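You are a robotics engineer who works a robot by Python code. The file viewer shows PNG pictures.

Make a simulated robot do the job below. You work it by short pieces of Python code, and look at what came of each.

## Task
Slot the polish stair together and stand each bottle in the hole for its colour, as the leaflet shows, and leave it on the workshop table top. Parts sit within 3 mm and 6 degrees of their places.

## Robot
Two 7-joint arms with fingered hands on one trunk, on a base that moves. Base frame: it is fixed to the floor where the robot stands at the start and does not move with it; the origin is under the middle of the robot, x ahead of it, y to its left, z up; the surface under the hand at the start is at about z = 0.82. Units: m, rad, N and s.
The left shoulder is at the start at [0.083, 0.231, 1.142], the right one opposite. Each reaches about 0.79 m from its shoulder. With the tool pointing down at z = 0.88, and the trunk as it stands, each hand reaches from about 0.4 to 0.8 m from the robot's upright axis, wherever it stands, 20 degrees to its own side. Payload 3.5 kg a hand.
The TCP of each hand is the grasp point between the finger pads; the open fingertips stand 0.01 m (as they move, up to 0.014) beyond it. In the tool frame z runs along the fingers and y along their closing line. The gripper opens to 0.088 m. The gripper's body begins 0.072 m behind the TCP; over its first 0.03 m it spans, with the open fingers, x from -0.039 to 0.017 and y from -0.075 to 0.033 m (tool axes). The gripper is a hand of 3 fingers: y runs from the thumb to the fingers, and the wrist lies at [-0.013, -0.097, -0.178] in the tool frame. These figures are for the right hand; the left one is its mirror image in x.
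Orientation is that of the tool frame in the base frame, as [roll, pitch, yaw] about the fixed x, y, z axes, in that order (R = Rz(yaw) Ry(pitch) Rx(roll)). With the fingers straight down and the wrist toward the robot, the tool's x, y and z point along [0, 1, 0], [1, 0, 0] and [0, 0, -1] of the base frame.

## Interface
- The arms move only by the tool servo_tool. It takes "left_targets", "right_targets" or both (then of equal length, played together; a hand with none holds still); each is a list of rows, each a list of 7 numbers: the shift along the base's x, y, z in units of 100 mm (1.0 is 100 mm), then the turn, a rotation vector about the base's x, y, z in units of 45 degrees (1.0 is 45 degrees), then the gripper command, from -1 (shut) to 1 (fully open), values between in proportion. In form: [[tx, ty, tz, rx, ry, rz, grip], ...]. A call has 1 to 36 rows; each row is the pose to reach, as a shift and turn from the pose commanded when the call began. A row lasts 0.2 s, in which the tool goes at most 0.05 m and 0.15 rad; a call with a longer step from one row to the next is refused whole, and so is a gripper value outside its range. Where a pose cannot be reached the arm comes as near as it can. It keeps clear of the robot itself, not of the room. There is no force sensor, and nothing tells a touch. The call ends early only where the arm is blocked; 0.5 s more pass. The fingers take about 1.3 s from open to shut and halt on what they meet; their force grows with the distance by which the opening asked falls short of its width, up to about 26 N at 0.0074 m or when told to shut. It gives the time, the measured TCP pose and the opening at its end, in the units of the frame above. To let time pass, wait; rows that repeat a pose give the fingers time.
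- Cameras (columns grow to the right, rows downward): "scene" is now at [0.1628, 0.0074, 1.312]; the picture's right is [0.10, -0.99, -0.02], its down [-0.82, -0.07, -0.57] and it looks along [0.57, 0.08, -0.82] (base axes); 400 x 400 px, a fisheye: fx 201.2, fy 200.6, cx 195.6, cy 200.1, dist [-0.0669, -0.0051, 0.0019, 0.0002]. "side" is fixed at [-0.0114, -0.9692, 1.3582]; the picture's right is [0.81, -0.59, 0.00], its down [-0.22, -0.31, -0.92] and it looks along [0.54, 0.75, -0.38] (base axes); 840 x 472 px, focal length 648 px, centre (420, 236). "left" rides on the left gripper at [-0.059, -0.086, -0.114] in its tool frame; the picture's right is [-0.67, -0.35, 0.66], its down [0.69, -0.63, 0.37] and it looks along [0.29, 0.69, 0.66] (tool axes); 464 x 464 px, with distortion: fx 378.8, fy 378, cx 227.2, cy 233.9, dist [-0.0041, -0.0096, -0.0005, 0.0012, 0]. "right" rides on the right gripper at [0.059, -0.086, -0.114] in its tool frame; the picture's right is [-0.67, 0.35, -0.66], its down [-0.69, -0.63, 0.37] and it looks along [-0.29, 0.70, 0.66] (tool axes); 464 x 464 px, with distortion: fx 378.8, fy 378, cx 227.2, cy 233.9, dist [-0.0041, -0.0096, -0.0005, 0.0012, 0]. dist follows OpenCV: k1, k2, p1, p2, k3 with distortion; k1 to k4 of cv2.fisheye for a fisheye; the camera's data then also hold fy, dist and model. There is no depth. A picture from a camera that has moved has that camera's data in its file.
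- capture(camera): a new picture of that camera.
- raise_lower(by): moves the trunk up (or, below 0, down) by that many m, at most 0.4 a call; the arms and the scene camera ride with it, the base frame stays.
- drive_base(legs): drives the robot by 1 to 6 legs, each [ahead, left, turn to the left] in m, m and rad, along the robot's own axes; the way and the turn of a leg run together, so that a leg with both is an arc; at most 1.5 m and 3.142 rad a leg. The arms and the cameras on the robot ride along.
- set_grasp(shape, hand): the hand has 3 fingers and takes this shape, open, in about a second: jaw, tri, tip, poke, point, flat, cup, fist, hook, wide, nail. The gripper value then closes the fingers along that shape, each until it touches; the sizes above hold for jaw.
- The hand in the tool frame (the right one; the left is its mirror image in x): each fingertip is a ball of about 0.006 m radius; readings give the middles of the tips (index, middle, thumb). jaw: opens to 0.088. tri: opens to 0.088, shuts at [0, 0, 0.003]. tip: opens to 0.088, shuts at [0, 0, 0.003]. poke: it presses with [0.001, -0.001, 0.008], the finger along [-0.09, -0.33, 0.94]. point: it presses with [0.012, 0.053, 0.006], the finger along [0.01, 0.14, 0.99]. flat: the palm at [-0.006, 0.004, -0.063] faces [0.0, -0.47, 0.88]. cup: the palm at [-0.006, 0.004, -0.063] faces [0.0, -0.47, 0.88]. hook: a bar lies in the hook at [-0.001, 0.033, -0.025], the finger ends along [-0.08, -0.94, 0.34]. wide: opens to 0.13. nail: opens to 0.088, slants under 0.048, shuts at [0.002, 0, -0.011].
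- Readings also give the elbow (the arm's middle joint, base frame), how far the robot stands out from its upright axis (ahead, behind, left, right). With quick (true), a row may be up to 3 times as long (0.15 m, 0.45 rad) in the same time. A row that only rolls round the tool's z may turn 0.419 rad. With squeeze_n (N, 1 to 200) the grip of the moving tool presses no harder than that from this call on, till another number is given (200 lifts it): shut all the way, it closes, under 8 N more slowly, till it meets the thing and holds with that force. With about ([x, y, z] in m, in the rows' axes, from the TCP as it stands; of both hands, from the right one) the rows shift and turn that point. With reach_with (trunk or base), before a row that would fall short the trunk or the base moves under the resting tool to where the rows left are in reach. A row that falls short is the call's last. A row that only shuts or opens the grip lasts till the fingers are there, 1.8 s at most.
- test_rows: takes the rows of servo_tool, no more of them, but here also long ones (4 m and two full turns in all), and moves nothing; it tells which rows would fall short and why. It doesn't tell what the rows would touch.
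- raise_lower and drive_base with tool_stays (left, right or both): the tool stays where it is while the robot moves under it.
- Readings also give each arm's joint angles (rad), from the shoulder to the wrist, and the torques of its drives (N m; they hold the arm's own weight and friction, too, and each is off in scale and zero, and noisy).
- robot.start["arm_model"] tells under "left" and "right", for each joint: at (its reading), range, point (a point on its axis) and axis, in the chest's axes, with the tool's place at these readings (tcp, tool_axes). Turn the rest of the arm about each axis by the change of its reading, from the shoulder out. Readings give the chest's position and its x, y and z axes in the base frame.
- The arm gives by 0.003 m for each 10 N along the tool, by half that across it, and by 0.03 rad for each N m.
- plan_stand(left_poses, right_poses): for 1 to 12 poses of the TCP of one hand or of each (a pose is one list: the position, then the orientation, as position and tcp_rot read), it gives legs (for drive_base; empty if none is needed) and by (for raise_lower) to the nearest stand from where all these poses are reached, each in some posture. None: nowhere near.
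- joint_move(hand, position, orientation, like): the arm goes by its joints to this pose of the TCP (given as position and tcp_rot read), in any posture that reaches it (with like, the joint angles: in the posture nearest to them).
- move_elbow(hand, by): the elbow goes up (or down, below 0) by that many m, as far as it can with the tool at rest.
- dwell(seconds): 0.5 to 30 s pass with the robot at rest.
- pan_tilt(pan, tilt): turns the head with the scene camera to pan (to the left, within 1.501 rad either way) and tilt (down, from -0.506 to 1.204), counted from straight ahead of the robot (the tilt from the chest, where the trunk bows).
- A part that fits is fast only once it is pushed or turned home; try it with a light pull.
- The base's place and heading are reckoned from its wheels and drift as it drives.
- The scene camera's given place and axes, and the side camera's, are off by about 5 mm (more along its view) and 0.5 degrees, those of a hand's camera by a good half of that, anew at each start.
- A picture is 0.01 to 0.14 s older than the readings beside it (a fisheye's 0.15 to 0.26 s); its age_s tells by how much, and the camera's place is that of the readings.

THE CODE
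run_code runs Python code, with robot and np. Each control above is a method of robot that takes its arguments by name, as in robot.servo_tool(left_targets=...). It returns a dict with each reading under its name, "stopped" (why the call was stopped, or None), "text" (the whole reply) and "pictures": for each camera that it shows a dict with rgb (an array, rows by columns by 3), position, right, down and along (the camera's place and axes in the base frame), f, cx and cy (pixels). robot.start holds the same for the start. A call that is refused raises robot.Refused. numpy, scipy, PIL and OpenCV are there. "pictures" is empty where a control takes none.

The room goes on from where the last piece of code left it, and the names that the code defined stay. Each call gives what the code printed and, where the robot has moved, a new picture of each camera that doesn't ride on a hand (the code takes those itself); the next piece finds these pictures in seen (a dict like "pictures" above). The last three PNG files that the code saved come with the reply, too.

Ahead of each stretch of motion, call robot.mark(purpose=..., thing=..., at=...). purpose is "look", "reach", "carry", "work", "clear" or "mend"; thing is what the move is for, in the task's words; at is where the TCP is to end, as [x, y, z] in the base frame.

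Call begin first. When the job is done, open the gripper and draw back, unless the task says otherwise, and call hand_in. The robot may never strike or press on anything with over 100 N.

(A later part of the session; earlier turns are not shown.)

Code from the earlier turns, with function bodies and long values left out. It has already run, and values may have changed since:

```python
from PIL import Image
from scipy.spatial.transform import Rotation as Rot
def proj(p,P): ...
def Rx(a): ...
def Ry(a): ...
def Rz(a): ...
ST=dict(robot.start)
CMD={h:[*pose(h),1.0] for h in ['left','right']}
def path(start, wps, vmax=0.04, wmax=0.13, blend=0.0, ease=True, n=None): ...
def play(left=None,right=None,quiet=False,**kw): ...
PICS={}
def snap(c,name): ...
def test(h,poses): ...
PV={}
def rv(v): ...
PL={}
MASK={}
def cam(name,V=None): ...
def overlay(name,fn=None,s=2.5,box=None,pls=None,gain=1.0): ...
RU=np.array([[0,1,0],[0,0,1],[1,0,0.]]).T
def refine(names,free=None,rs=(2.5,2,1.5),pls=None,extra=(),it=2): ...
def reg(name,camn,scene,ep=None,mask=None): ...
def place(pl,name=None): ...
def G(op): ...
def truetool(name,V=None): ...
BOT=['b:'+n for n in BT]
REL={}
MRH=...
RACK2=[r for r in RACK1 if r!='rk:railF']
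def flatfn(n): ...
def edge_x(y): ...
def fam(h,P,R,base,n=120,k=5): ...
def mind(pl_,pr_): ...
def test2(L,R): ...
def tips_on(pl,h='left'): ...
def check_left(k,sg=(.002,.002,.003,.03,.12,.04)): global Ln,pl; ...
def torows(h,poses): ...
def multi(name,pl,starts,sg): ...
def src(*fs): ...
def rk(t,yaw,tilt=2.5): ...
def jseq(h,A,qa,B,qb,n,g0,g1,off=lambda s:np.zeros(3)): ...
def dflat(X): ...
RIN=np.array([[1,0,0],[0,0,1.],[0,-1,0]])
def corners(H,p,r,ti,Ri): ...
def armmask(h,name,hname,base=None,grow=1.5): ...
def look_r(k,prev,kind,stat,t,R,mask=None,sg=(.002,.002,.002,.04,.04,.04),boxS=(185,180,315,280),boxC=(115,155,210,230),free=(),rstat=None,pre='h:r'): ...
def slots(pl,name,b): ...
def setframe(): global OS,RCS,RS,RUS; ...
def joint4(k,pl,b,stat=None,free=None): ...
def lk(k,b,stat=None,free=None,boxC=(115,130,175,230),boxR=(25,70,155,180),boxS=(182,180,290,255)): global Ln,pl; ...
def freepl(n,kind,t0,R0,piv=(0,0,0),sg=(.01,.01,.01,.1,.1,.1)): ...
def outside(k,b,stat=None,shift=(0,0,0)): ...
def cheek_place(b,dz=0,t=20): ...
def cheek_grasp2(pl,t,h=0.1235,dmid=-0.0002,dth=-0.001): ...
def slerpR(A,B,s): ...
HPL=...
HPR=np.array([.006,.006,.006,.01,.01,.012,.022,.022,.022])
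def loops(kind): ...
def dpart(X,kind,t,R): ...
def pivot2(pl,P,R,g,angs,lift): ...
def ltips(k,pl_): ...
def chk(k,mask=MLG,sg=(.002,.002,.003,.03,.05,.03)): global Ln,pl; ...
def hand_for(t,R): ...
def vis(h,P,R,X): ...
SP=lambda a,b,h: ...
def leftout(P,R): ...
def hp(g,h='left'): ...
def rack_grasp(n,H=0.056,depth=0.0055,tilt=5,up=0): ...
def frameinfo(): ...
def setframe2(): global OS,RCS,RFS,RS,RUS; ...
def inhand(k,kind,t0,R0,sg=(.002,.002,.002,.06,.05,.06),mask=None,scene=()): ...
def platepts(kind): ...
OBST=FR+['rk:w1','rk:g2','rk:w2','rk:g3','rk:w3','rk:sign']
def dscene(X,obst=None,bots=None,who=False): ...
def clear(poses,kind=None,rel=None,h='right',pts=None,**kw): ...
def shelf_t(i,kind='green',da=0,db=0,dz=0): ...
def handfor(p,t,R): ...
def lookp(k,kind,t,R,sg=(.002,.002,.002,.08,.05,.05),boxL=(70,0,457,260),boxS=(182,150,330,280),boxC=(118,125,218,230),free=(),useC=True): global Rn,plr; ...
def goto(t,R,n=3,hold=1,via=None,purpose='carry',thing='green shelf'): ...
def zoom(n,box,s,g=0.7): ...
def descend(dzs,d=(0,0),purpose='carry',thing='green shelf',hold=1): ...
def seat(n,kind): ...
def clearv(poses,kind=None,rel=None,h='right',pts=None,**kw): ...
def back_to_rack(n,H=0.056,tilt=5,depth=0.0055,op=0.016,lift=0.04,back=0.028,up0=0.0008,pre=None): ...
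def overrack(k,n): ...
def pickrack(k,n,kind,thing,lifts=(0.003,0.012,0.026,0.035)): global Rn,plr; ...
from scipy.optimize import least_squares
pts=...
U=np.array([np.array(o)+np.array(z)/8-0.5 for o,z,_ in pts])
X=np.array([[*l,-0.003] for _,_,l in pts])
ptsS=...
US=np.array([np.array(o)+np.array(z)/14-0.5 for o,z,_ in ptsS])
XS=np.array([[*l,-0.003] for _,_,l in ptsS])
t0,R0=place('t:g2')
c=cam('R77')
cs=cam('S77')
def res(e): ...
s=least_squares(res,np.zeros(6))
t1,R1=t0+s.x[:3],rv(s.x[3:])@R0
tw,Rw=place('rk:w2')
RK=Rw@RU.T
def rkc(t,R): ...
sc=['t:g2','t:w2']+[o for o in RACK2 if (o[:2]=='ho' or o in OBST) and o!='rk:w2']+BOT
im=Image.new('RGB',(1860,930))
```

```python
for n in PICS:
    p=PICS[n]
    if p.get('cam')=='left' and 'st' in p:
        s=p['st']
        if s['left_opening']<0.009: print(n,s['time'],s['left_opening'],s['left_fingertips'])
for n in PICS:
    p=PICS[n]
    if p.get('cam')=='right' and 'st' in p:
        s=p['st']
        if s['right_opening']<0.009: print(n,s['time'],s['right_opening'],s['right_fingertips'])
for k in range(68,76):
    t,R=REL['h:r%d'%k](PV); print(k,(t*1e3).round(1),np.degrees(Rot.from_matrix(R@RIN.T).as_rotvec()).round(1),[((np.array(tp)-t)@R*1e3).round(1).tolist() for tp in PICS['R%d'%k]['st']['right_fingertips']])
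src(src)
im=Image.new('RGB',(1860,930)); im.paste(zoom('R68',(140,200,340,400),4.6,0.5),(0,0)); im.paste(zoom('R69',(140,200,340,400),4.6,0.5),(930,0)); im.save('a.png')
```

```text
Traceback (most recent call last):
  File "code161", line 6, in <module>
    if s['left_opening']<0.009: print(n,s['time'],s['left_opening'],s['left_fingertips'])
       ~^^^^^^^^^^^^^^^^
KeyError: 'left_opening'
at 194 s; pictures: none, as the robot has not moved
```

```python
for h in('left','right'):
  for n in PICS:
    p=PICS[n]; s=p.get('st',{})
    if p.get('cam')==h and s.get(h+'_opening',1)<0.009: print(n,s['time'],s[h+'_opening'],s[h+'_fingertips'])
for k in range(68,76):
    t,R=REL['h:r%d'%k](PV); print(k,(t*1e3).round(1),np.degrees(Rot.from_matrix(R@RIN.T).as_rotvec()).round(1),[((np.array(tp)-t)@R*1e3).round(1).tolist() for tp in PICS['R%d'%k]['st']['right_fingertips']])
import linecache
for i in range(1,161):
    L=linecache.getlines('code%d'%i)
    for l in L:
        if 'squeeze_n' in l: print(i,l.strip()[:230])
im=Image.new('RGB',(1860,930)); im.paste(zoom('R68',(140,200,340,400),4.6,0.5),(0,0)); im.paste(zoom('R69',(140,200,340,400),4.6,0.5),(930,0)); im.save('a.png')
```

```text
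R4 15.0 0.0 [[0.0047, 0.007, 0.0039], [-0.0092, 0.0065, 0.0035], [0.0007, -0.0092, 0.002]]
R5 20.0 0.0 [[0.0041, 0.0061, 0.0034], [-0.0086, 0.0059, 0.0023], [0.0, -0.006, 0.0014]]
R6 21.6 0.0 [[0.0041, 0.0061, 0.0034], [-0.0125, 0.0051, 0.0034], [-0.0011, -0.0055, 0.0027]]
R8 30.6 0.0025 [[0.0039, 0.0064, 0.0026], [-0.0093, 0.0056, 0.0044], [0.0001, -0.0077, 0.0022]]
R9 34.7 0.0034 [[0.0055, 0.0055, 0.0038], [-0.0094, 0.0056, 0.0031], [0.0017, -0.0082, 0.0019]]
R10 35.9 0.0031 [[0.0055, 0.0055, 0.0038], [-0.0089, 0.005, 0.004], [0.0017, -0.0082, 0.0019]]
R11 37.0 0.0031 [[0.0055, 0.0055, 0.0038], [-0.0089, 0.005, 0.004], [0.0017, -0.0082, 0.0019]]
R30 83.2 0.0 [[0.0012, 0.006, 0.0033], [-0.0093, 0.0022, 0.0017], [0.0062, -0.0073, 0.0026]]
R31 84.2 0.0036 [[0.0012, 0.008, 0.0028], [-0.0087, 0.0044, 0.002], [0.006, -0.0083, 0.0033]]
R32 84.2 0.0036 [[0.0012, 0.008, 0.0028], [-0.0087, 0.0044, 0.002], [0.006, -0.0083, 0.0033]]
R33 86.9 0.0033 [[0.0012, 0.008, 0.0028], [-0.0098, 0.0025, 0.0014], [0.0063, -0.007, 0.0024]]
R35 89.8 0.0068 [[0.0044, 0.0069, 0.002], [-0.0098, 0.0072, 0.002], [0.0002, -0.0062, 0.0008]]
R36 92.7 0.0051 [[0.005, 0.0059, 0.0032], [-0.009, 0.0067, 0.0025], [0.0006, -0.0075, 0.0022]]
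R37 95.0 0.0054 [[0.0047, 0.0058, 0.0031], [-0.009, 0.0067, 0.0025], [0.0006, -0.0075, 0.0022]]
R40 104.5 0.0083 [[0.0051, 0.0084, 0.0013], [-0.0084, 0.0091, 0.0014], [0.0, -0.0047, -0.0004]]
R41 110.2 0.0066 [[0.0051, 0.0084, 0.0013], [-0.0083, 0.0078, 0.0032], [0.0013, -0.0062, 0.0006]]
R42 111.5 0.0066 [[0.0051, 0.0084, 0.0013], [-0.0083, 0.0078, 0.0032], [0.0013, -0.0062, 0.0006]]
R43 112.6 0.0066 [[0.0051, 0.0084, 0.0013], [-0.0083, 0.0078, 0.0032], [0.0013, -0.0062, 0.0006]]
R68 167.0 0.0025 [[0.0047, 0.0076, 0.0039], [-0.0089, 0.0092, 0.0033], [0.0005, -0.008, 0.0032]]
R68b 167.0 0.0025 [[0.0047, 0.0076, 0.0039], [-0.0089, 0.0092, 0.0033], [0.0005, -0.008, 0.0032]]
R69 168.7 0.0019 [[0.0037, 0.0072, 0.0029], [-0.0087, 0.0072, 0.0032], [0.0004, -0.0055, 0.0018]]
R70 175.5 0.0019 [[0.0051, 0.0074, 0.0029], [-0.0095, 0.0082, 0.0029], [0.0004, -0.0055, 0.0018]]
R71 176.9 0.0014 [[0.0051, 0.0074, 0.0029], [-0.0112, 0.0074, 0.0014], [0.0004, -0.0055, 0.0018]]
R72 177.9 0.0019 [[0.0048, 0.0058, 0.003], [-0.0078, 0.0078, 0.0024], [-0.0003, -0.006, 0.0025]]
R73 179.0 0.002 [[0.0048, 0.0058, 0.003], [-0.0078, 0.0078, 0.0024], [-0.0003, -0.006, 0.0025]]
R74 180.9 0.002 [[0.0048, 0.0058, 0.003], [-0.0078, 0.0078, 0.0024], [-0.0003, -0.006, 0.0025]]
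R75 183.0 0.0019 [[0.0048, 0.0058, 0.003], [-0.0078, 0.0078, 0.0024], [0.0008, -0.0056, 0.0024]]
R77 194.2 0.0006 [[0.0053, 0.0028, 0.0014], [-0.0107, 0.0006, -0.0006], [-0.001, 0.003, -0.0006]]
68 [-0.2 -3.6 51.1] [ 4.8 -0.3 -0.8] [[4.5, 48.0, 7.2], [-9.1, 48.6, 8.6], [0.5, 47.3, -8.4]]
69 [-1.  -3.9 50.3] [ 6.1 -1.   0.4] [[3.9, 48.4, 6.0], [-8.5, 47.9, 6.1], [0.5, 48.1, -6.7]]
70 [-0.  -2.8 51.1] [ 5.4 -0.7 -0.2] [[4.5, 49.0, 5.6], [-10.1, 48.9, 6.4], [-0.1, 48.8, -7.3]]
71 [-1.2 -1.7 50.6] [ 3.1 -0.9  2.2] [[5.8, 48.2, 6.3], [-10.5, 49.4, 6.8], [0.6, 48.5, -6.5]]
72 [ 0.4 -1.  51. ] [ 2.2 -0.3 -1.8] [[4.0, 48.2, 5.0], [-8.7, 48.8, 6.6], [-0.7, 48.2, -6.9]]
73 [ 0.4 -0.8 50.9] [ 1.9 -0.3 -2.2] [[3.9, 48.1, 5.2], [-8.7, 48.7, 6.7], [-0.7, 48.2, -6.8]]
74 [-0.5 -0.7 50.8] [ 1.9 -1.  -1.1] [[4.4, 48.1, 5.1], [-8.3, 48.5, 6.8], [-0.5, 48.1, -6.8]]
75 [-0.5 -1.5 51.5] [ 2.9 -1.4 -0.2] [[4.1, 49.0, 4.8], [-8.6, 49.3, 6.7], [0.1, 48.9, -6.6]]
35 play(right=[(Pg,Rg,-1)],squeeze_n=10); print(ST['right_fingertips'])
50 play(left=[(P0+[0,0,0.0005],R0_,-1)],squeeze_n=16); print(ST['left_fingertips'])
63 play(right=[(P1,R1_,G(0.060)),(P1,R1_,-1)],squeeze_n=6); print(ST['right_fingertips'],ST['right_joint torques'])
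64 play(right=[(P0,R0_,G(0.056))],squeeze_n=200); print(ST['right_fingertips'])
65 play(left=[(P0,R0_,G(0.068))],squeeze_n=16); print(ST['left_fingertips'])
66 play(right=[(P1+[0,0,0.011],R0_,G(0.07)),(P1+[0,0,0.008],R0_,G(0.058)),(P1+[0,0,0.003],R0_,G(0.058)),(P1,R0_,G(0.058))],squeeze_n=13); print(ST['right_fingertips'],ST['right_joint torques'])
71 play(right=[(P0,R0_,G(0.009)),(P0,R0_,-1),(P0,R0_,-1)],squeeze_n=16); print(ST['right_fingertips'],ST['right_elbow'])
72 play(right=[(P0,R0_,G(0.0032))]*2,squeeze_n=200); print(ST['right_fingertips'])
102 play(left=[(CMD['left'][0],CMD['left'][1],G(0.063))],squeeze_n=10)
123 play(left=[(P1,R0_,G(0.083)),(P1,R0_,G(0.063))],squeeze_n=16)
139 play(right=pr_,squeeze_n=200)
at 194 s; pictures: a.png
```

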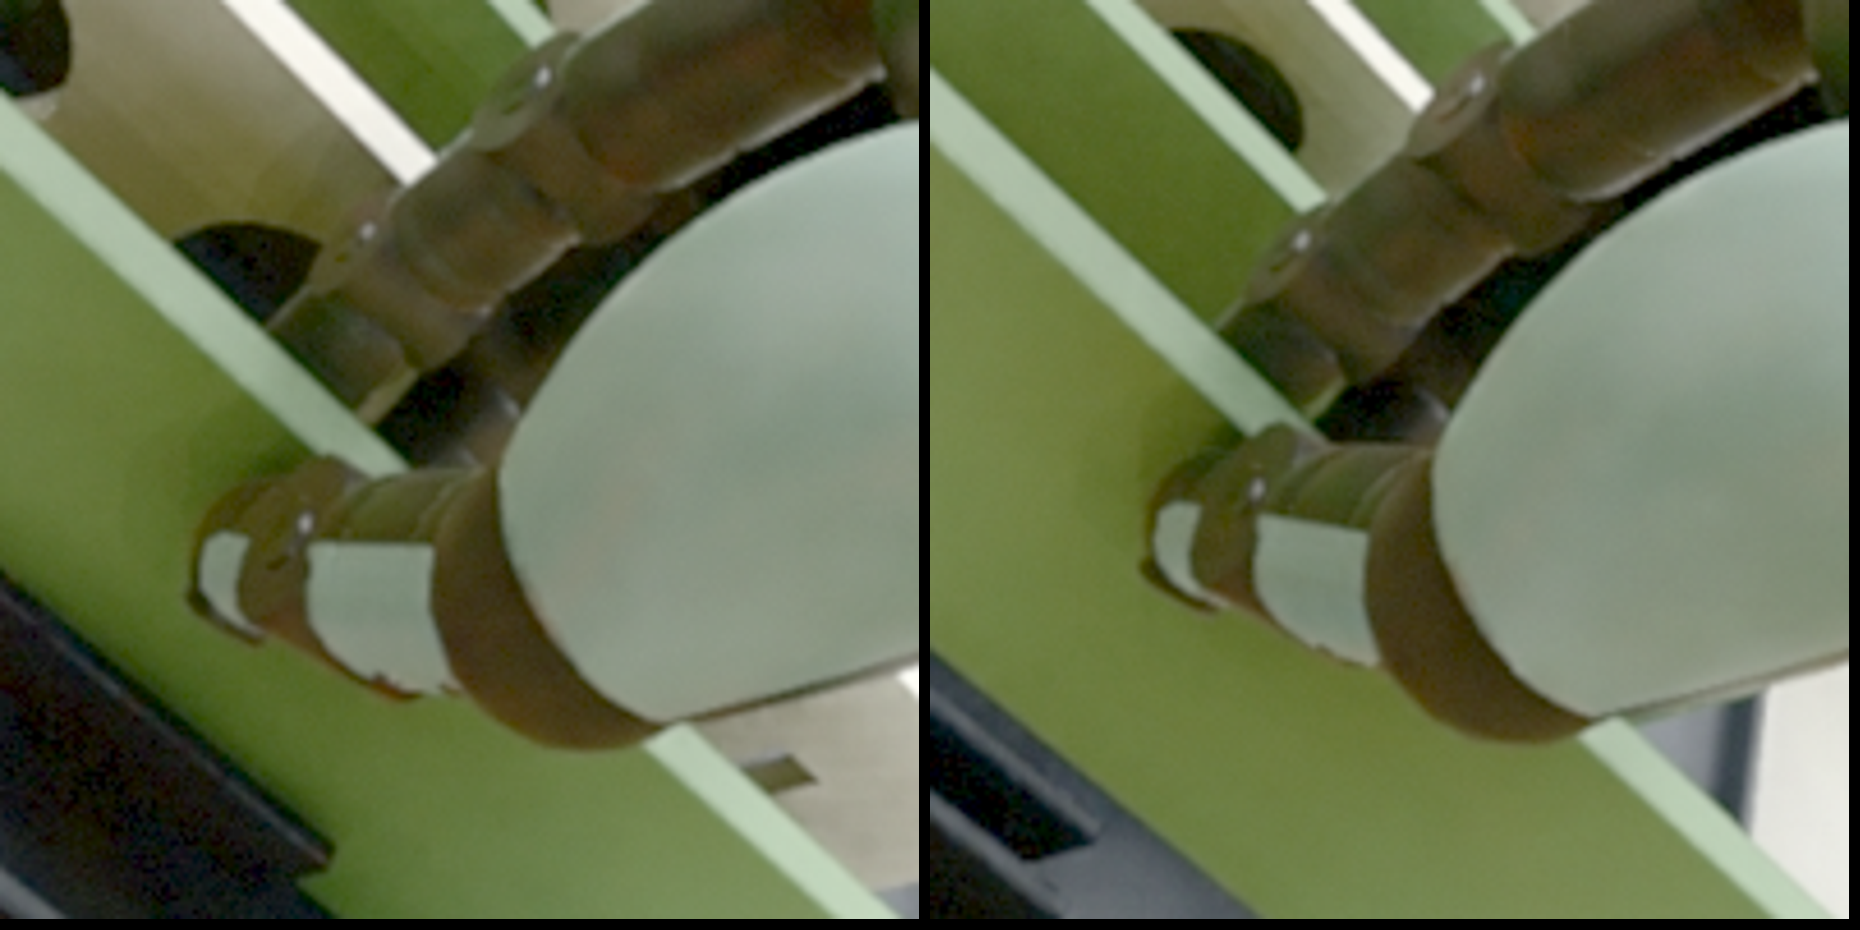

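```python
RKz=rv([0,0,np.arctan2(RK[1,0],RK[0,0])])
def KP(u,v,h): return tw+RKz@np.array([u,v,h])*1e-3
def KC(X): return (np.asarray(X)-tw)@RKz*1e3
def tipsK(name):
    P,R=truetool(name); return [KC(P+R@np.array(tp)).round(1).tolist() for tp in PICS[name]['st']['right_fingertips']]
print(tipsK('R77'), (truetool('R77')[0]-CMD['right'][0])*1e3, (np.array(ST['right_position'])-CMD['right'][0])*1e3)
Rm=CMD['right'][1]
dc=np.array(ST['right_position'])-truetool('R77')[0]   # reading minus truth
print(dc*1e3)
def fing(u,h,op,v=7):  # pose with the middle of the two fingertips at u,h
    return (KP(u,v,h)-Rm@[0,op/2+0.0055,0.003]+dc,Rm,G(op))
w=[fing(19,72,0.026),fing(18.5,57,0.026)]
pr_=path(CMD['right'],[w[0]+(0.022,),w[1]+(0.008,)],blend=0.5)
print([KC(p[0]).round(0).tolist() for p in pr_]); test('right',pr_)
robot.mark(purpose='mend',thing='middle green shelf',at=[float(x) for x in w[1][0]])
play(right=pr_+[pr_[-1]])
def lookk(k,free=('t:g2','t:w2'),rs=(3,2,1.5)):
    n,s='R%d'%k,'S%d'%k; snap('right',n); snap('side',s); reg(n,'right',sc,None,MRH); reg(s,'side',sc); MASK[s]=armmask('right',s,n)
    refine([n],free=lambda m:m=='pic:'+n,rs=(3,2),pls=sc[2:])
    refine([n,s],free=lambda m:m in('pic:'+n,)+tuple(free),rs=rs)
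    for o in('t:g2','t:w2'):
        t,R=place(o); print(o,'lean',np.degrees(np.arctan2((R[:,1]@RKz[:,0]),R[2,1])).round(1),'bottom',KC(t).round(1),'top back corner',KC(t+R@[0,.056,.003]).round(1),'yaw',np.degrees(R[:,0]@RKz[:,0]).round(2),'roll',np.degrees(R[2,0]).round(2))
    print('tips',tipsK(n))
    im=Image.new('RGB',(1860,1680)); im.paste(overlay(n,s=2),(0,0)); im.paste(overlay(s,s=5,box=(345,220,530,370)),(930,0)); im.paste(zoom(s,(345,220,530,370),5),(930,760)); im.paste(zoom(n,(120,200,330,370),4.4,0.55),(0,930)); im.save('a.png')
lookk(78)
```

```text
[[-32.5, 7.2, 84.5], [-34.9, -8.8, 86.4], [-32.5, 0.9, 86.6]] [ 0.6582  1.2905 -0.1534] [ 0.2711  3.1415 -0.2796]
[-0.3871  1.851  -0.1262]
[[-31.0, 2.0, 84.0], [-17.0, 5.0, 79.0], [-3.0, 8.0, 73.0], [-0.0, 9.0, 67.0], [-0.0, 9.0, 60.0], [-0.0, 9.0, 58.0]]
every row is in reach
right pos [ 0.5587 -0.1964  0.8827] err mm [ 1.1  1.5 -1.5] rot err deg [-0.09  0.17  0.03] open 0.0251 q [0.792, 0.85, -0.286, 1.567, 1.18, -1.431, 0.719]
t 195.8
R78 n 483 med px 0.14 in1 0.99 pic mm [-0.75  0.39 -0.67] deg [ 0.02  0.03 -0.04]
R78 n 886 med px 0.14 in1 0.91 pic mm [-0.77  0.35 -0.68] deg [ 0.02  0.02 -0.03]
S78 n 401 med px 0.13 in1 0.96 pic mm [0. 0. 0.] deg [0. 0. 0.]
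t:g2 lean 39.6 bottom [-35.4   6.7  12.1] top back corner [ 2.6  6.8 53.3] yaw -0.01 roll -0.12
t:w2 lean 5.9 bottom [-0.1  0.6 -0. ] top back corner [ 8.6  0.7 55.4] yaw 0.23 roll -0.15
tips [[20.5, 13.9, 54.5], [19.8, -1.1, 56.8], [-18.1, 9.6, 53.1]]
at 196 s; pictures: scene, side, a.png
```

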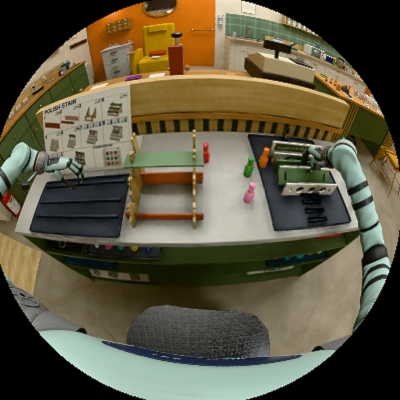

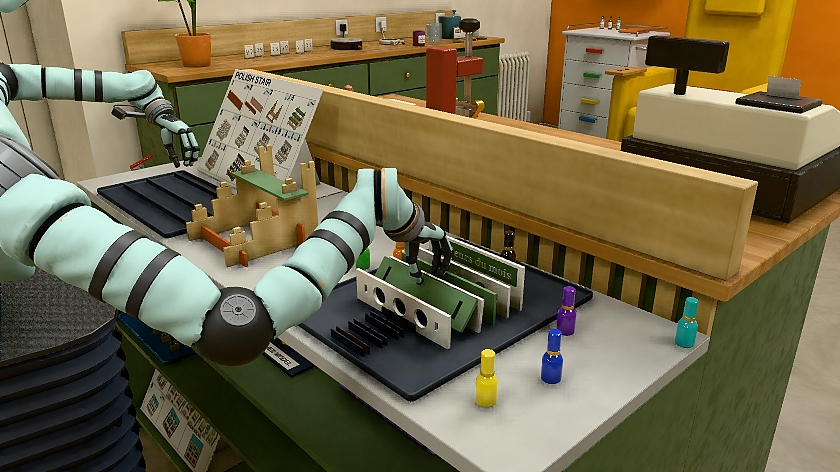

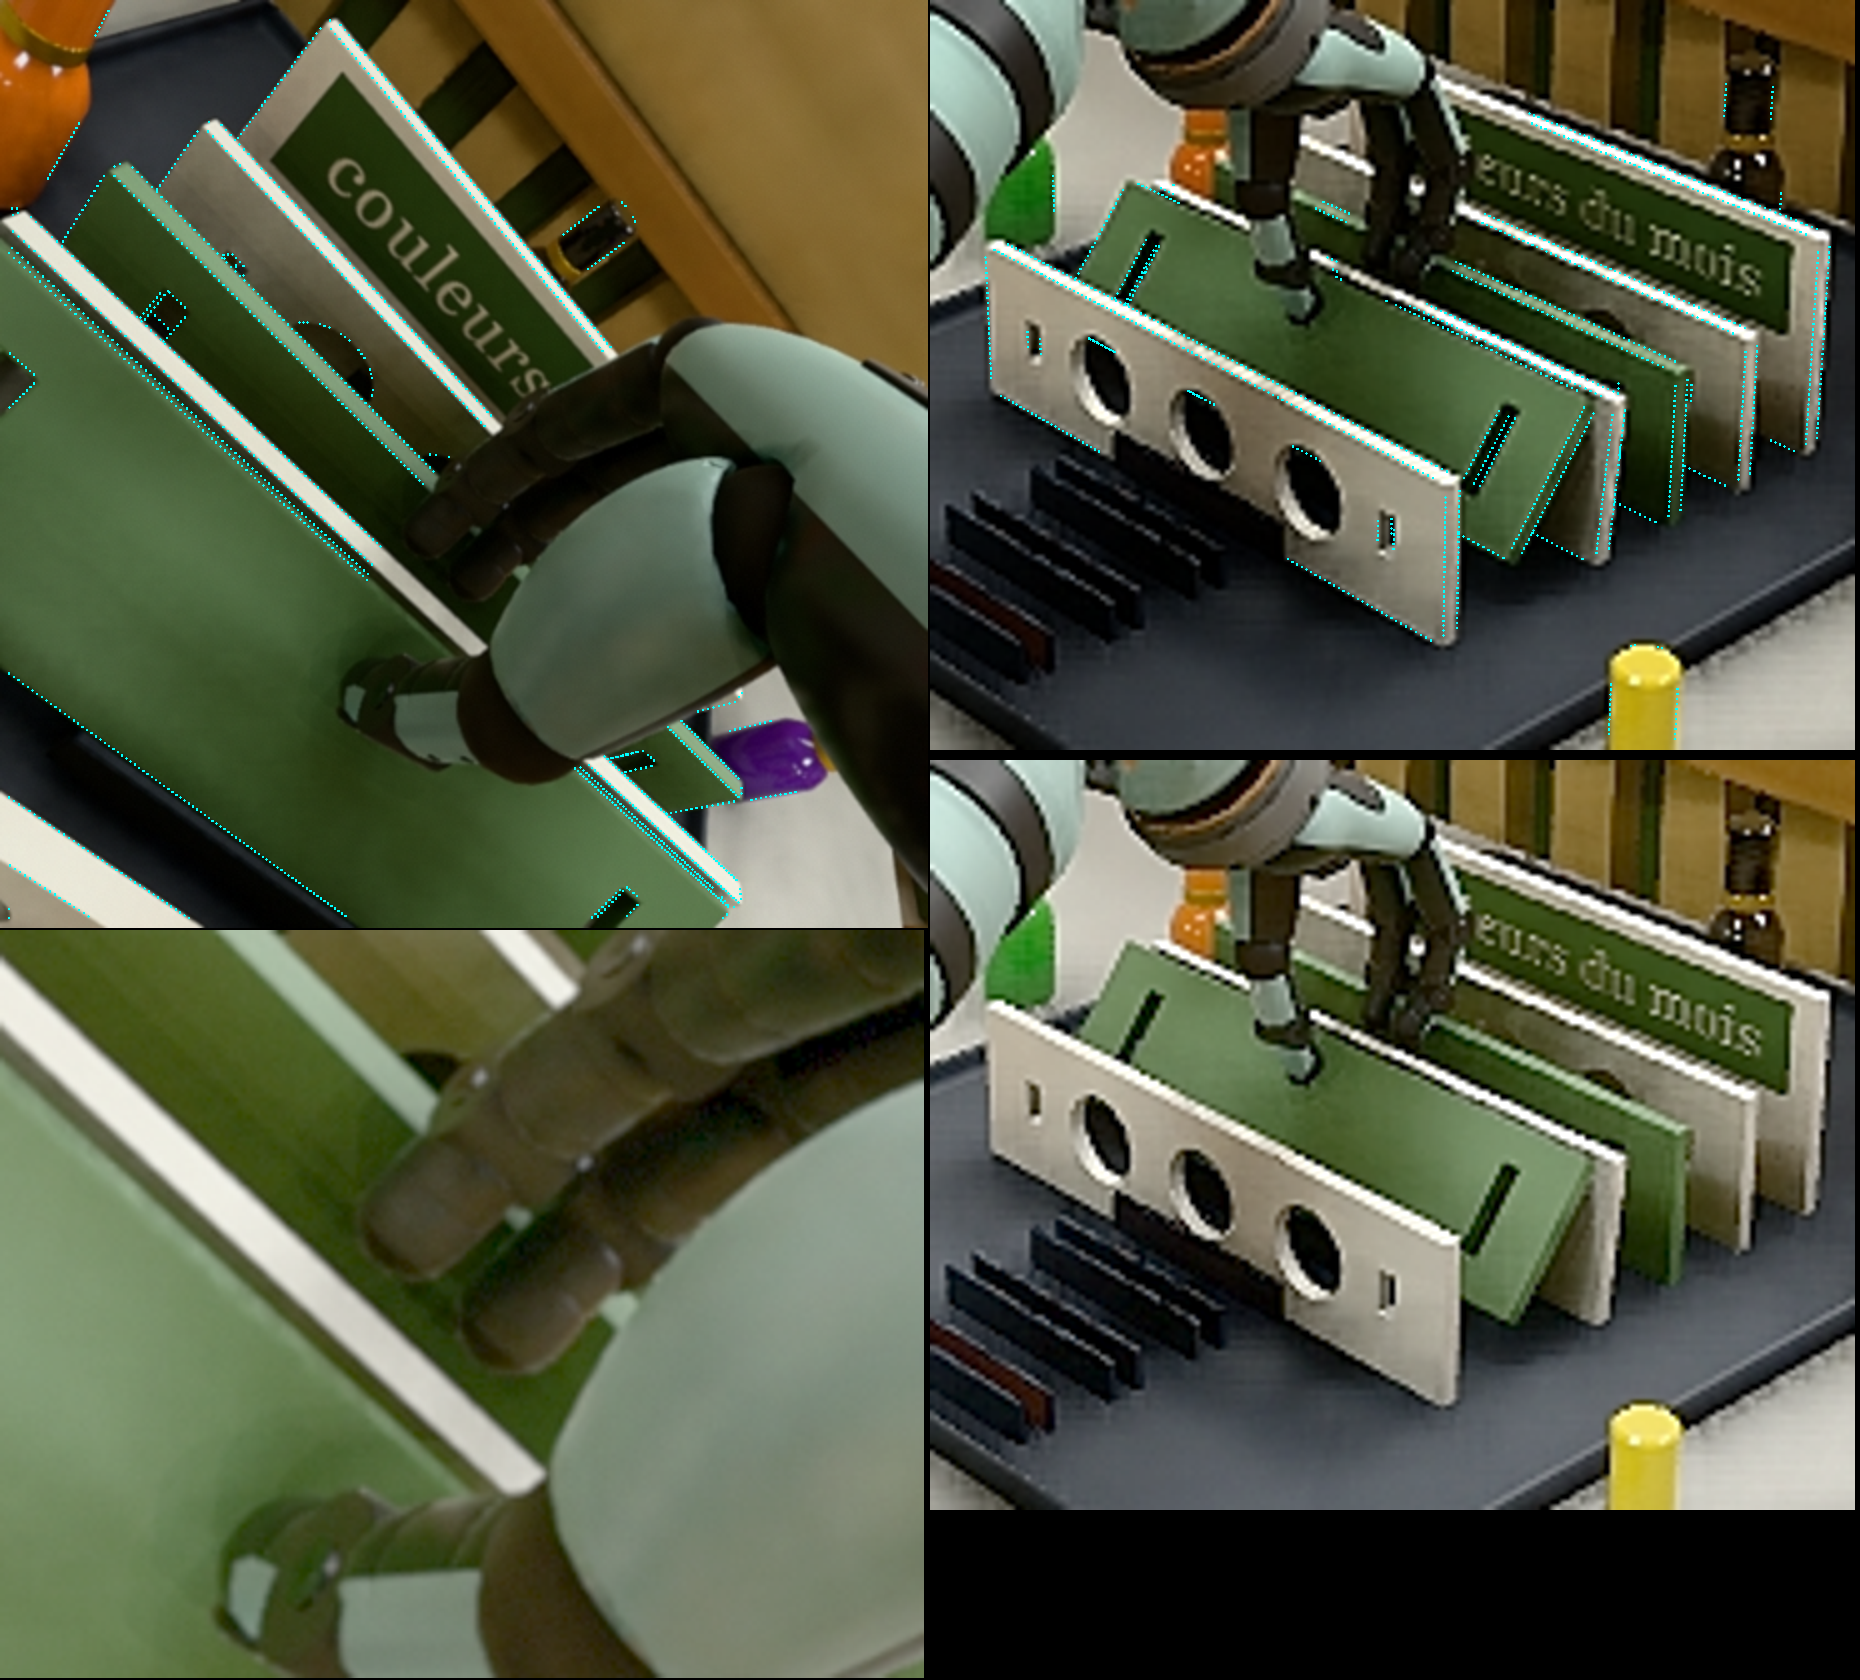

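```python
def nudgeK(ds,g=None,hold=1):
    P0,R0_,g0=CMD['right']; pr_=[(P0+RKz@np.array(d[:3])*1e-3,R0_,(G(d[3]) if len(d)>3 else g0)) for d in ds]; pr_+=[pr_[-1]]*hold
    robot.mark(purpose='mend',thing='middle green shelf',at=[float(x) for x in pr_[-1][0]]); play(right=pr_)
nudgeK([(-4,0,0),(-7.5,0,0),(-10.5,0,0.3),(-13,0,0.5),(-15,0,0.5),(-16,0,0.5)])
def setlean(n,kind,ub,hb,lean,v):
    R=RKz@Ry(lean)@RU; freepl(n,kind,KP(ub,v,hb),R,(0,0.028,0),sg=(.002,.002,.002,.02,.08,.02))
setlean('t:g2','green',-34.8,10,27,6.7); setlean('t:w2','white',0,0,-5.8,0.6)
lookk(79)
```

```text
right pos [ 0.5421 -0.2     0.8841] err mm [ 0.4 -0.1 -0.6] rot err deg [-0.09  0.17  0.03] open 0.0251 q [0.74, 0.883, -0.269, 1.648, 1.194, -1.449, 0.759]
t 197.4
R79 n 574 med px 0.16 in1 0.99 pic mm [ 0.74 -0.63  0.02] deg [ 0.   -0.05  0.01]
R79 n 921 med px 0.16 in1 0.99 pic mm [ 0.74 -0.65  0.  ] deg [ 0.01 -0.05  0.01]
S79 n 415 med px 0.14 in1 0.98 pic mm [0. 0. 0.] deg [0. 0. 0.]
t:g2 lean 26.6 bottom [-34.7   6.9  10.2] top back corner [-6.9  6.8 58.9] yaw 0.01 roll 0.04
t:w2 lean -5.9 bottom [ 1.9  0.4 -1.4] top back corner [-0.9  1.  54.6] yaw 0.65 roll -0.58
tips [[3.2, 13.5, 55.2], [3.1, -1.7, 57.1], [-35.5, 9.1, 53.8]]
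at 197 s; pictures: scene, side, a.png
```

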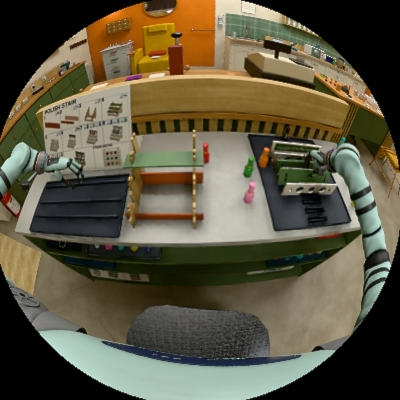

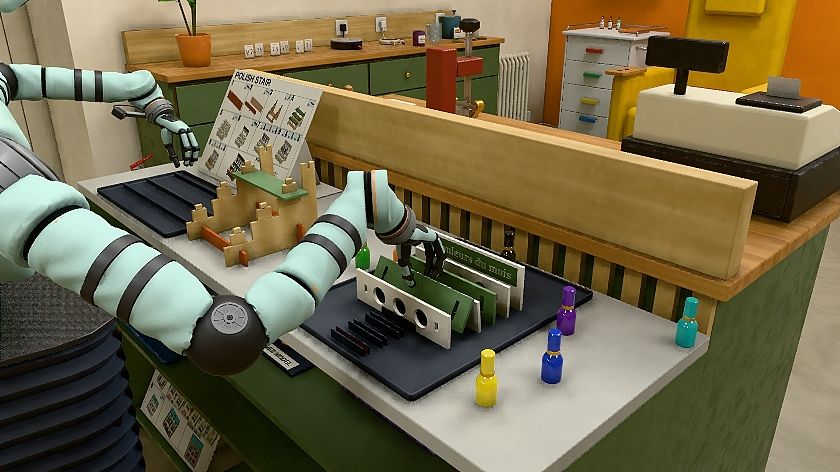

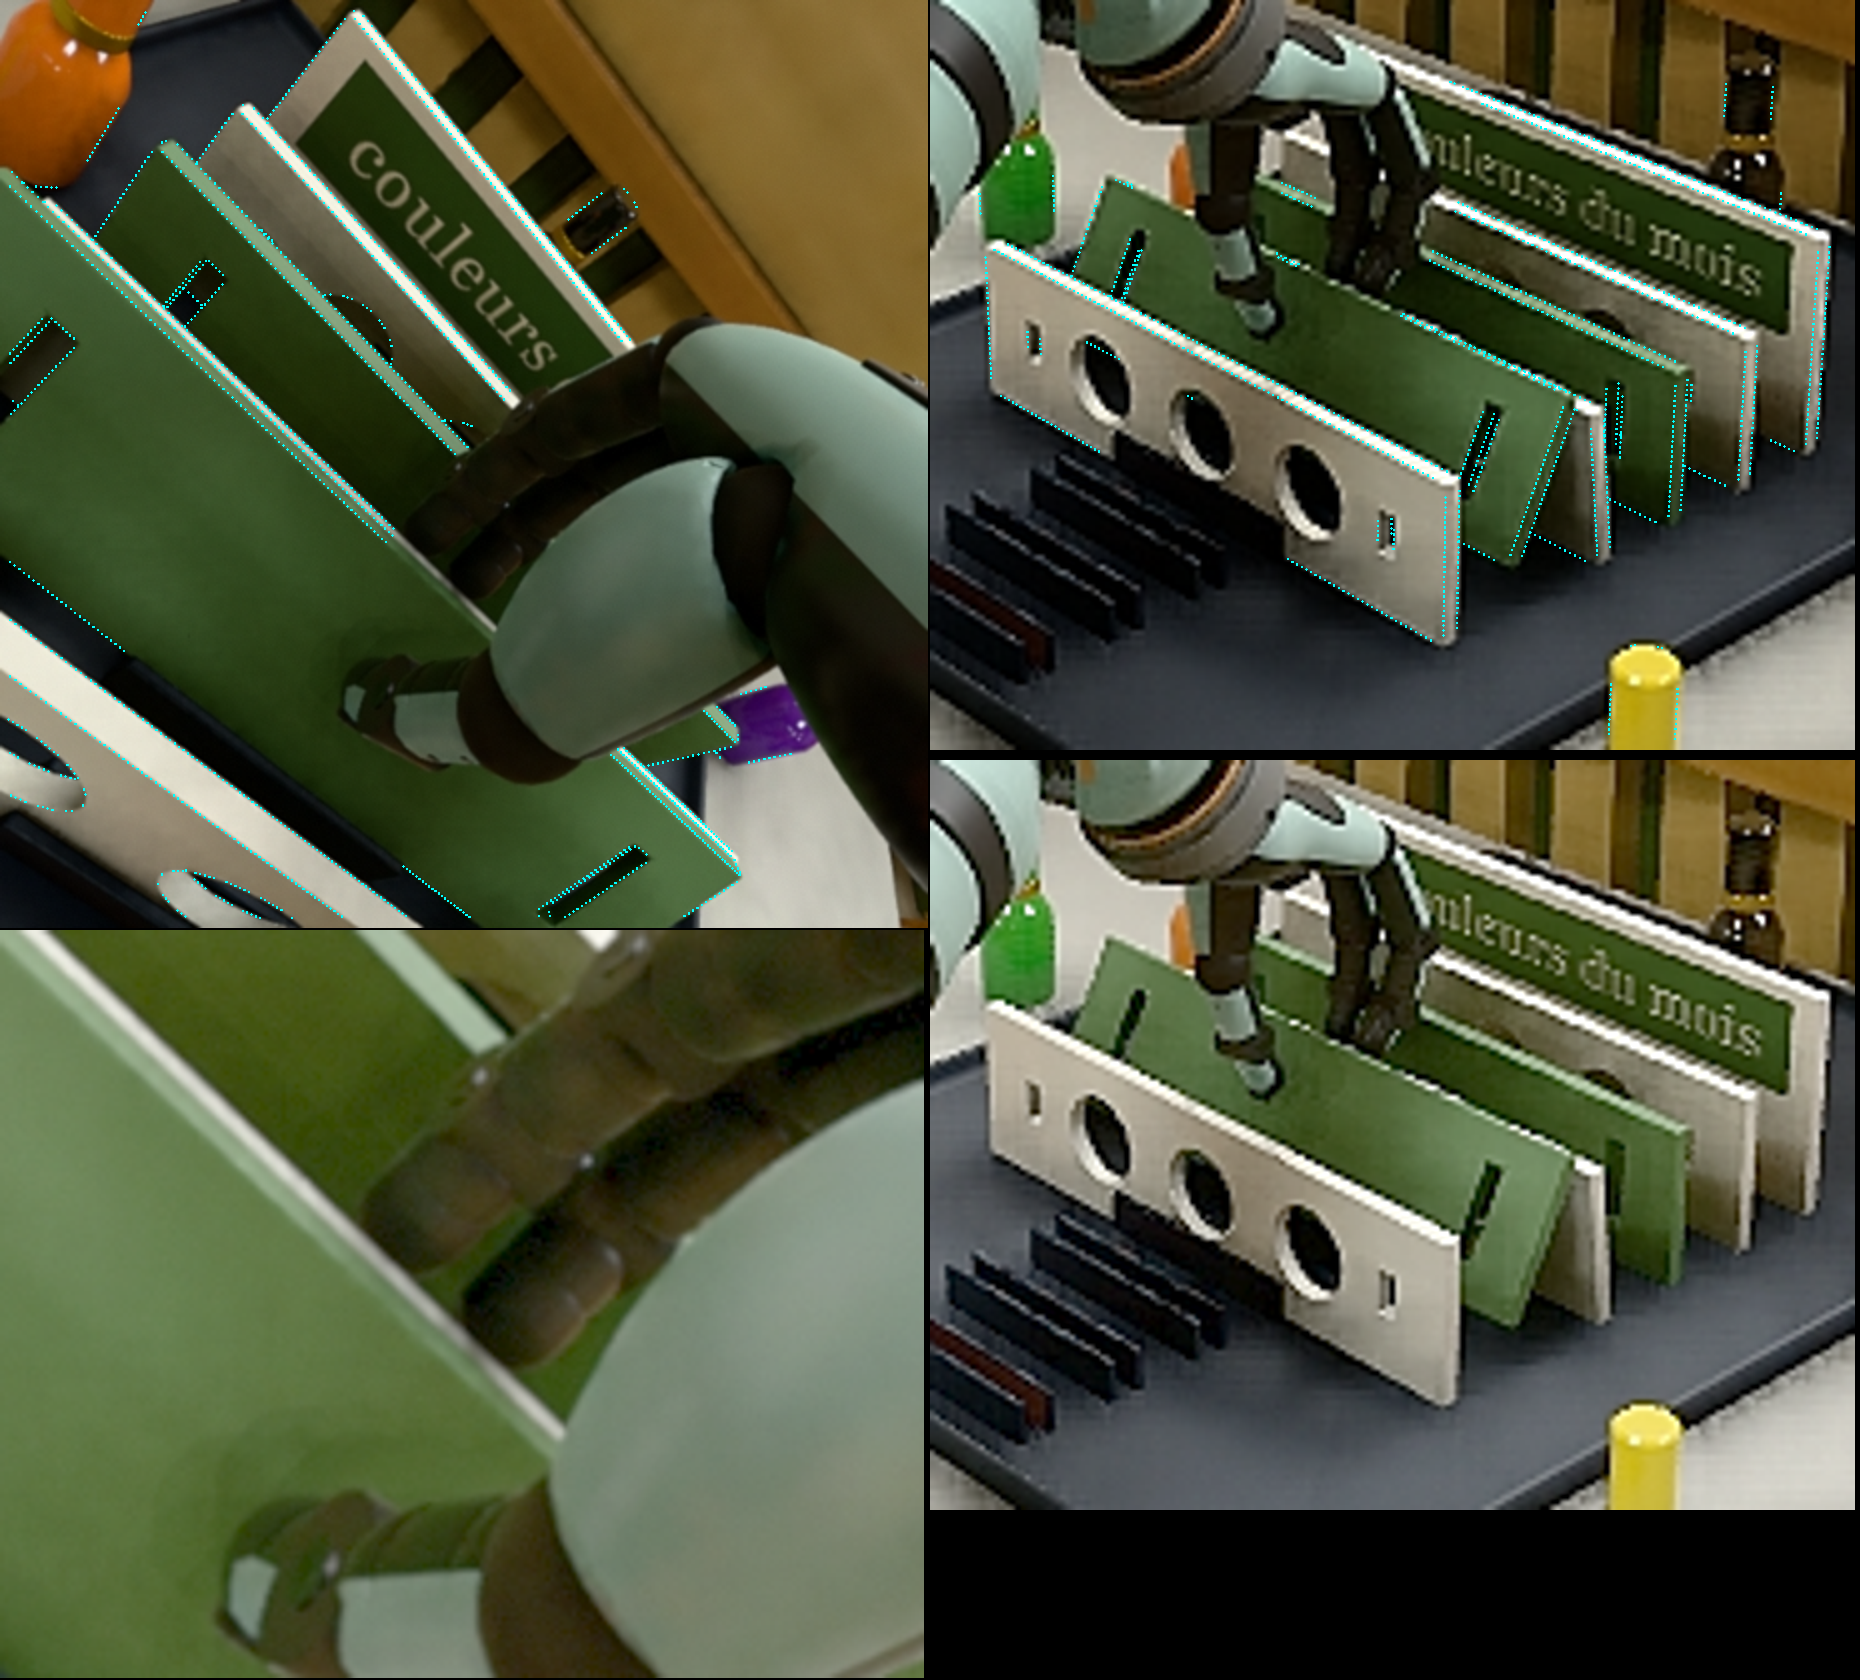

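```python
nudgeK([(0,0,2.2),(-1.3,0,4.4),(-3.4,0,5.8),(-6,0,6.3),(-9,0,6.6),(-12,0,6.8),(-14.5,0,6.8)])
setlean('t:g2','green',-34.6,8.2,16,6.8); setlean('t:w2','white',0,0,-3,0.6)
lookk(80,rs=(5,4,3,2,1.5))
```

```text
right pos [ 0.5269 -0.2015  0.8915] err mm [-0.4  0.3  0. ] rot err deg [-0.09  0.17  0.03] open 0.0251 q [0.709, 0.902, -0.237, 1.714, 1.216, -1.492, 0.791]
t 199.2
R80 n 610 med px 0.17 in1 0.98 pic mm [-0.41  0.3  -0.29] deg [ 0.01 -0.12  0.  ]
R80 n 950 med px 0.16 in1 0.96 pic mm [-0.42  0.28 -0.3 ] deg [ 0.01 -0.12  0.01]
S80 n 426 med px 0.15 in1 0.97 pic mm [0. 0. 0.] deg [0. 0. 0.]
t:g2 lean 19.9 bottom [-35.5   6.6   7.2] top back corner [-13.6   7.5  58.8] yaw -0.52 roll -0.72
t:w2 lean -5.6 bottom [ 1.1  0.4 -0.2] top back corner [-1.4  0.7 55.8] yaw 0.38 roll -0.31
tips [[-10.4, 13.7, 63.2], [-10.5, -1.5, 65.0], [-49.0, 9.3, 61.8]]
at 199 s; pictures: scene, side, a.png
```

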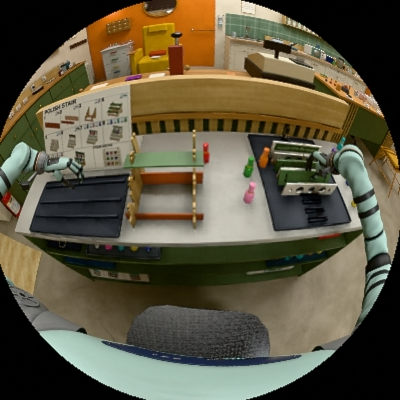

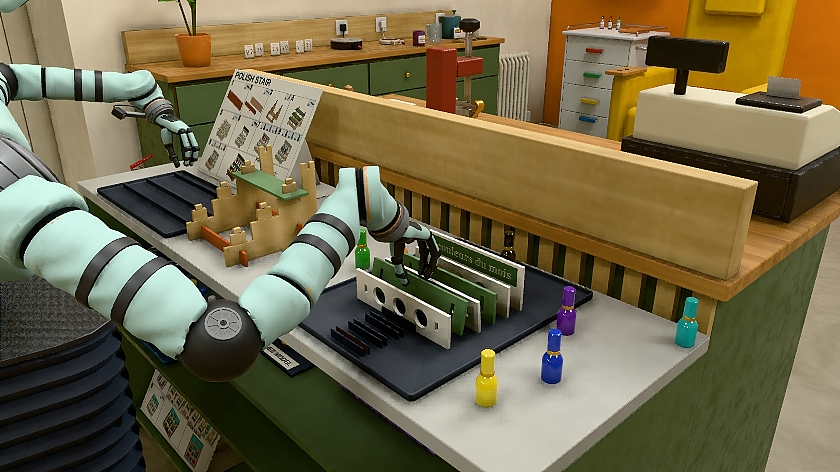

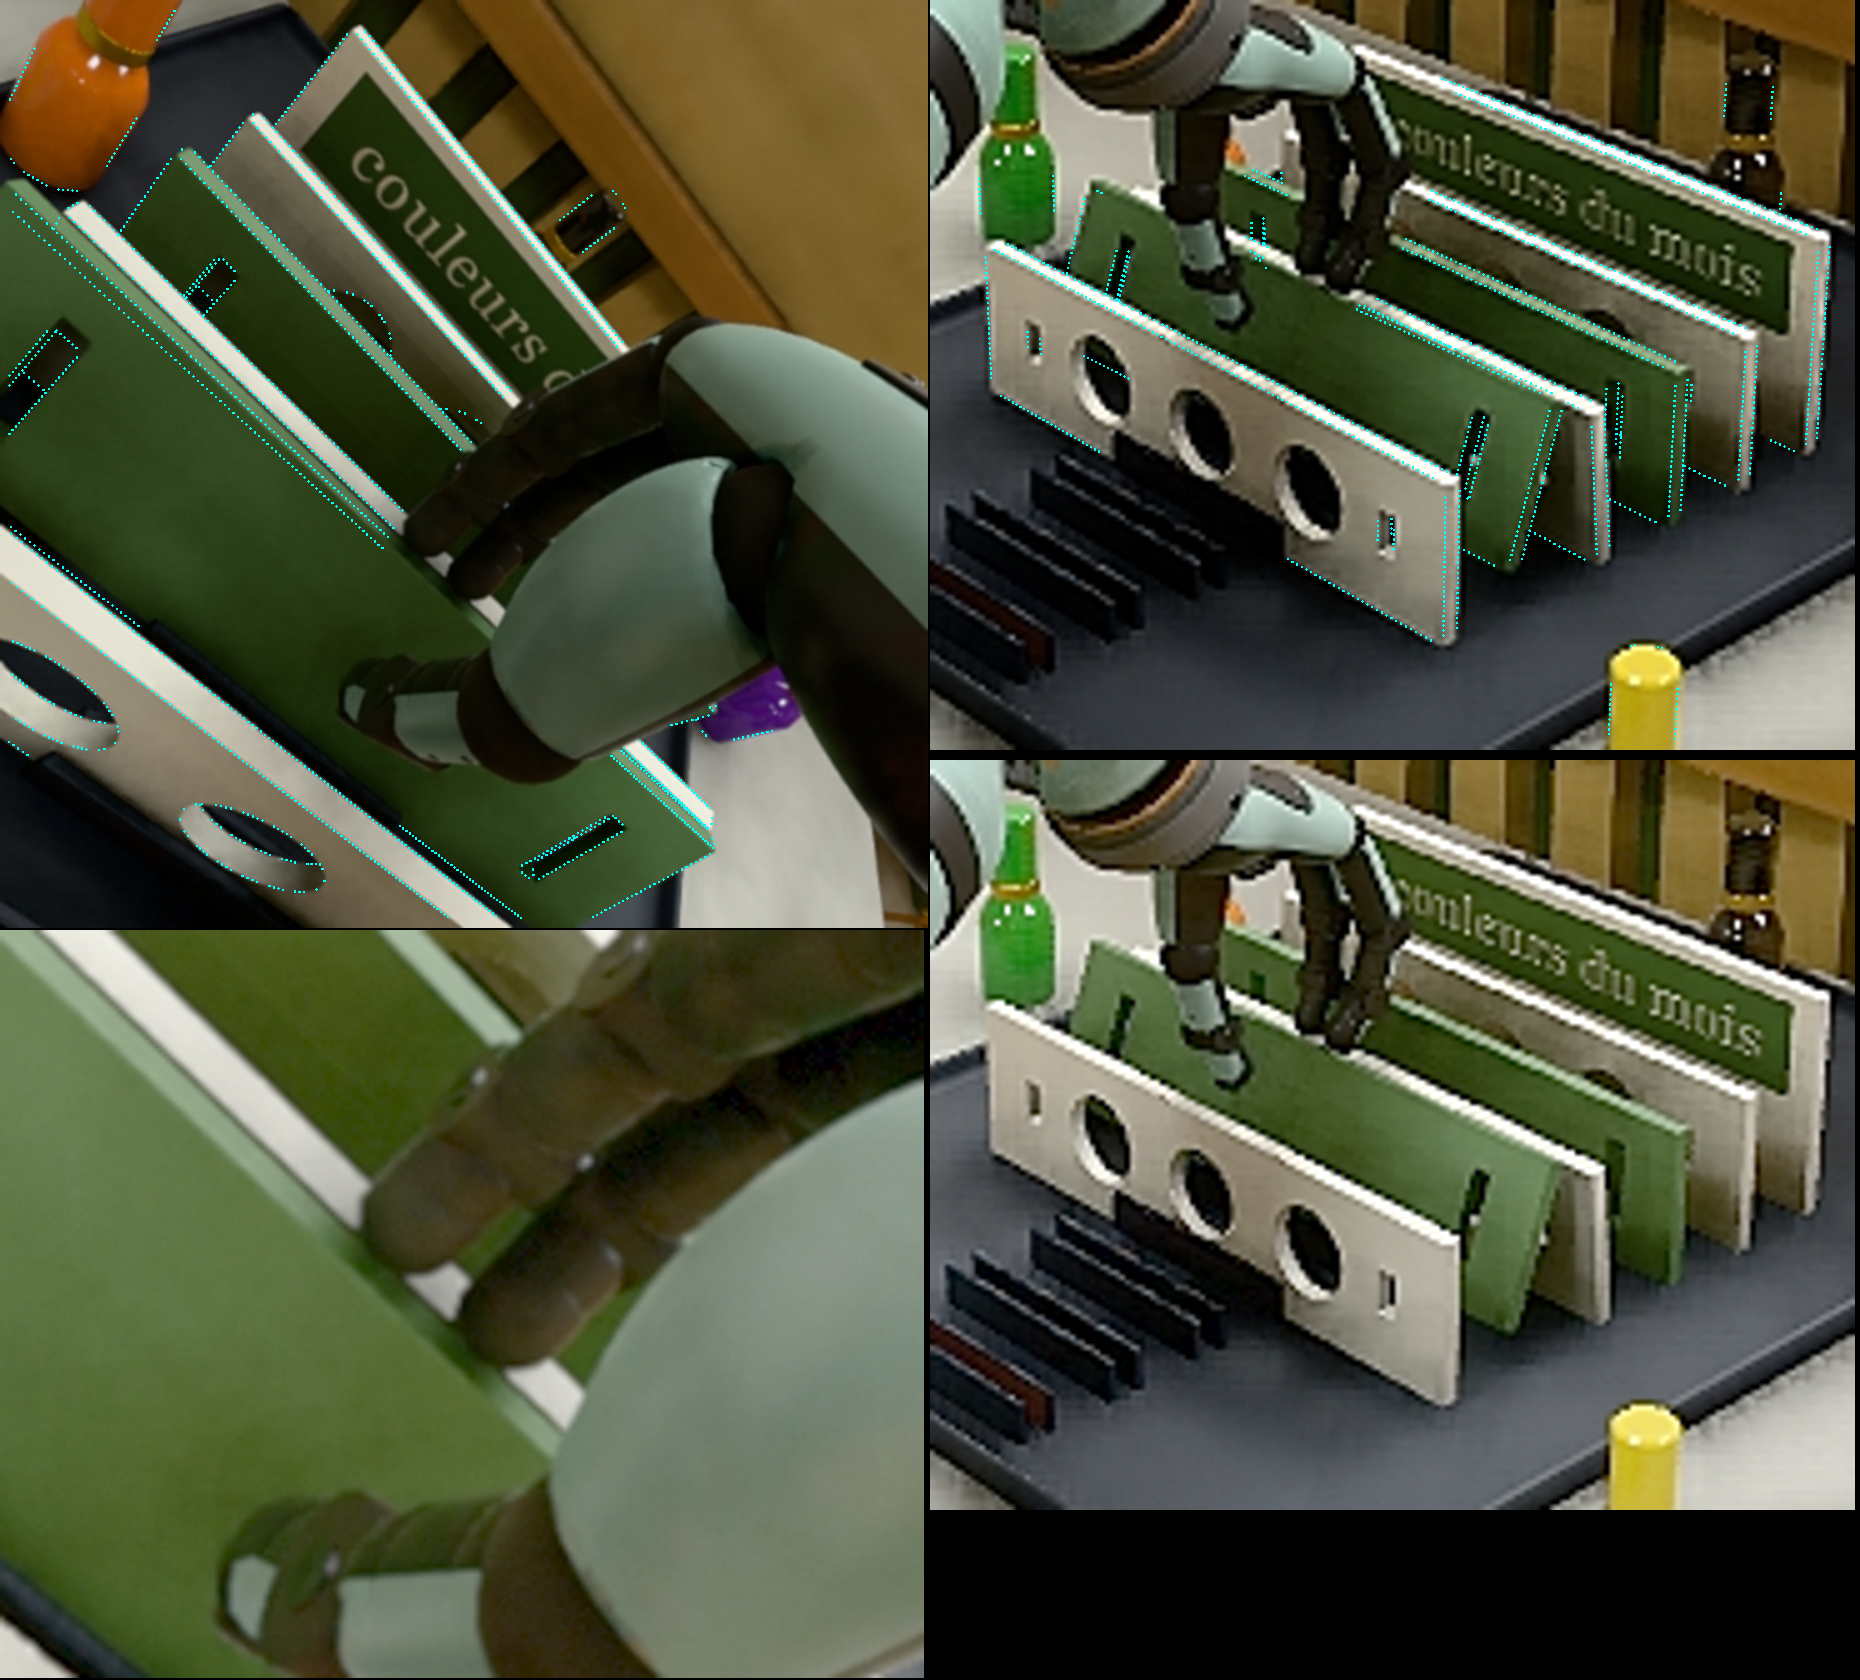

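```python
nudgeK([(-1.2,0,-2,.026),(-2.6,0,-4,.026),(-3.2,0,-5.5,.0215),(-4,0,-7,.0175),(-4.6,0,-8.5,.0135),(-4.8,0,-9.5,.0135)])
setlean('t:g2','green',-33.8,0,0,6.8); setlean('t:w2','white',0,0,0,0.6)
lookk(81,rs=(5,4,3,2,1.5))
```

```text
right pos [ 0.523  -0.2025  0.8827] err mm [ 0.4 -0.1  0.7] rot err deg [-0.09  0.17  0.03] open 0.013 q [0.679, 0.901, -0.236, 1.726, 1.199, -1.47, 0.785]
t 201.4
R81 n 645 med px 0.15 in1 0.99 pic mm [-0.51  0.12 -0.31] deg [ 0.03 -0.09 -0.05]
R81 n 997 med px 0.16 in1 0.97 pic mm [-0.49  0.11 -0.32] deg [ 0.03 -0.09 -0.05]
S81 n 410 med px 0.12 in1 0.97 pic mm [0. 0. 0.] deg [0. 0. 0.]
t:g2 lean 1.5 bottom [-34.2   7.2  -0.1] top back corner [-29.8   7.2  55.8] yaw -0.82 roll 0.08
t:w2 lean 1.1 bottom [-2.5  0.6  2.6] top back corner [ 1.6  0.4 58.5] yaw -0.22 roll 0.21
tips [[-24.0, 13.5, 55.5], [-24.6, -1.3, 55.7], [-42.3, 8.6, 54.9]]
at 201 s; pictures: scene, side, a.png
```

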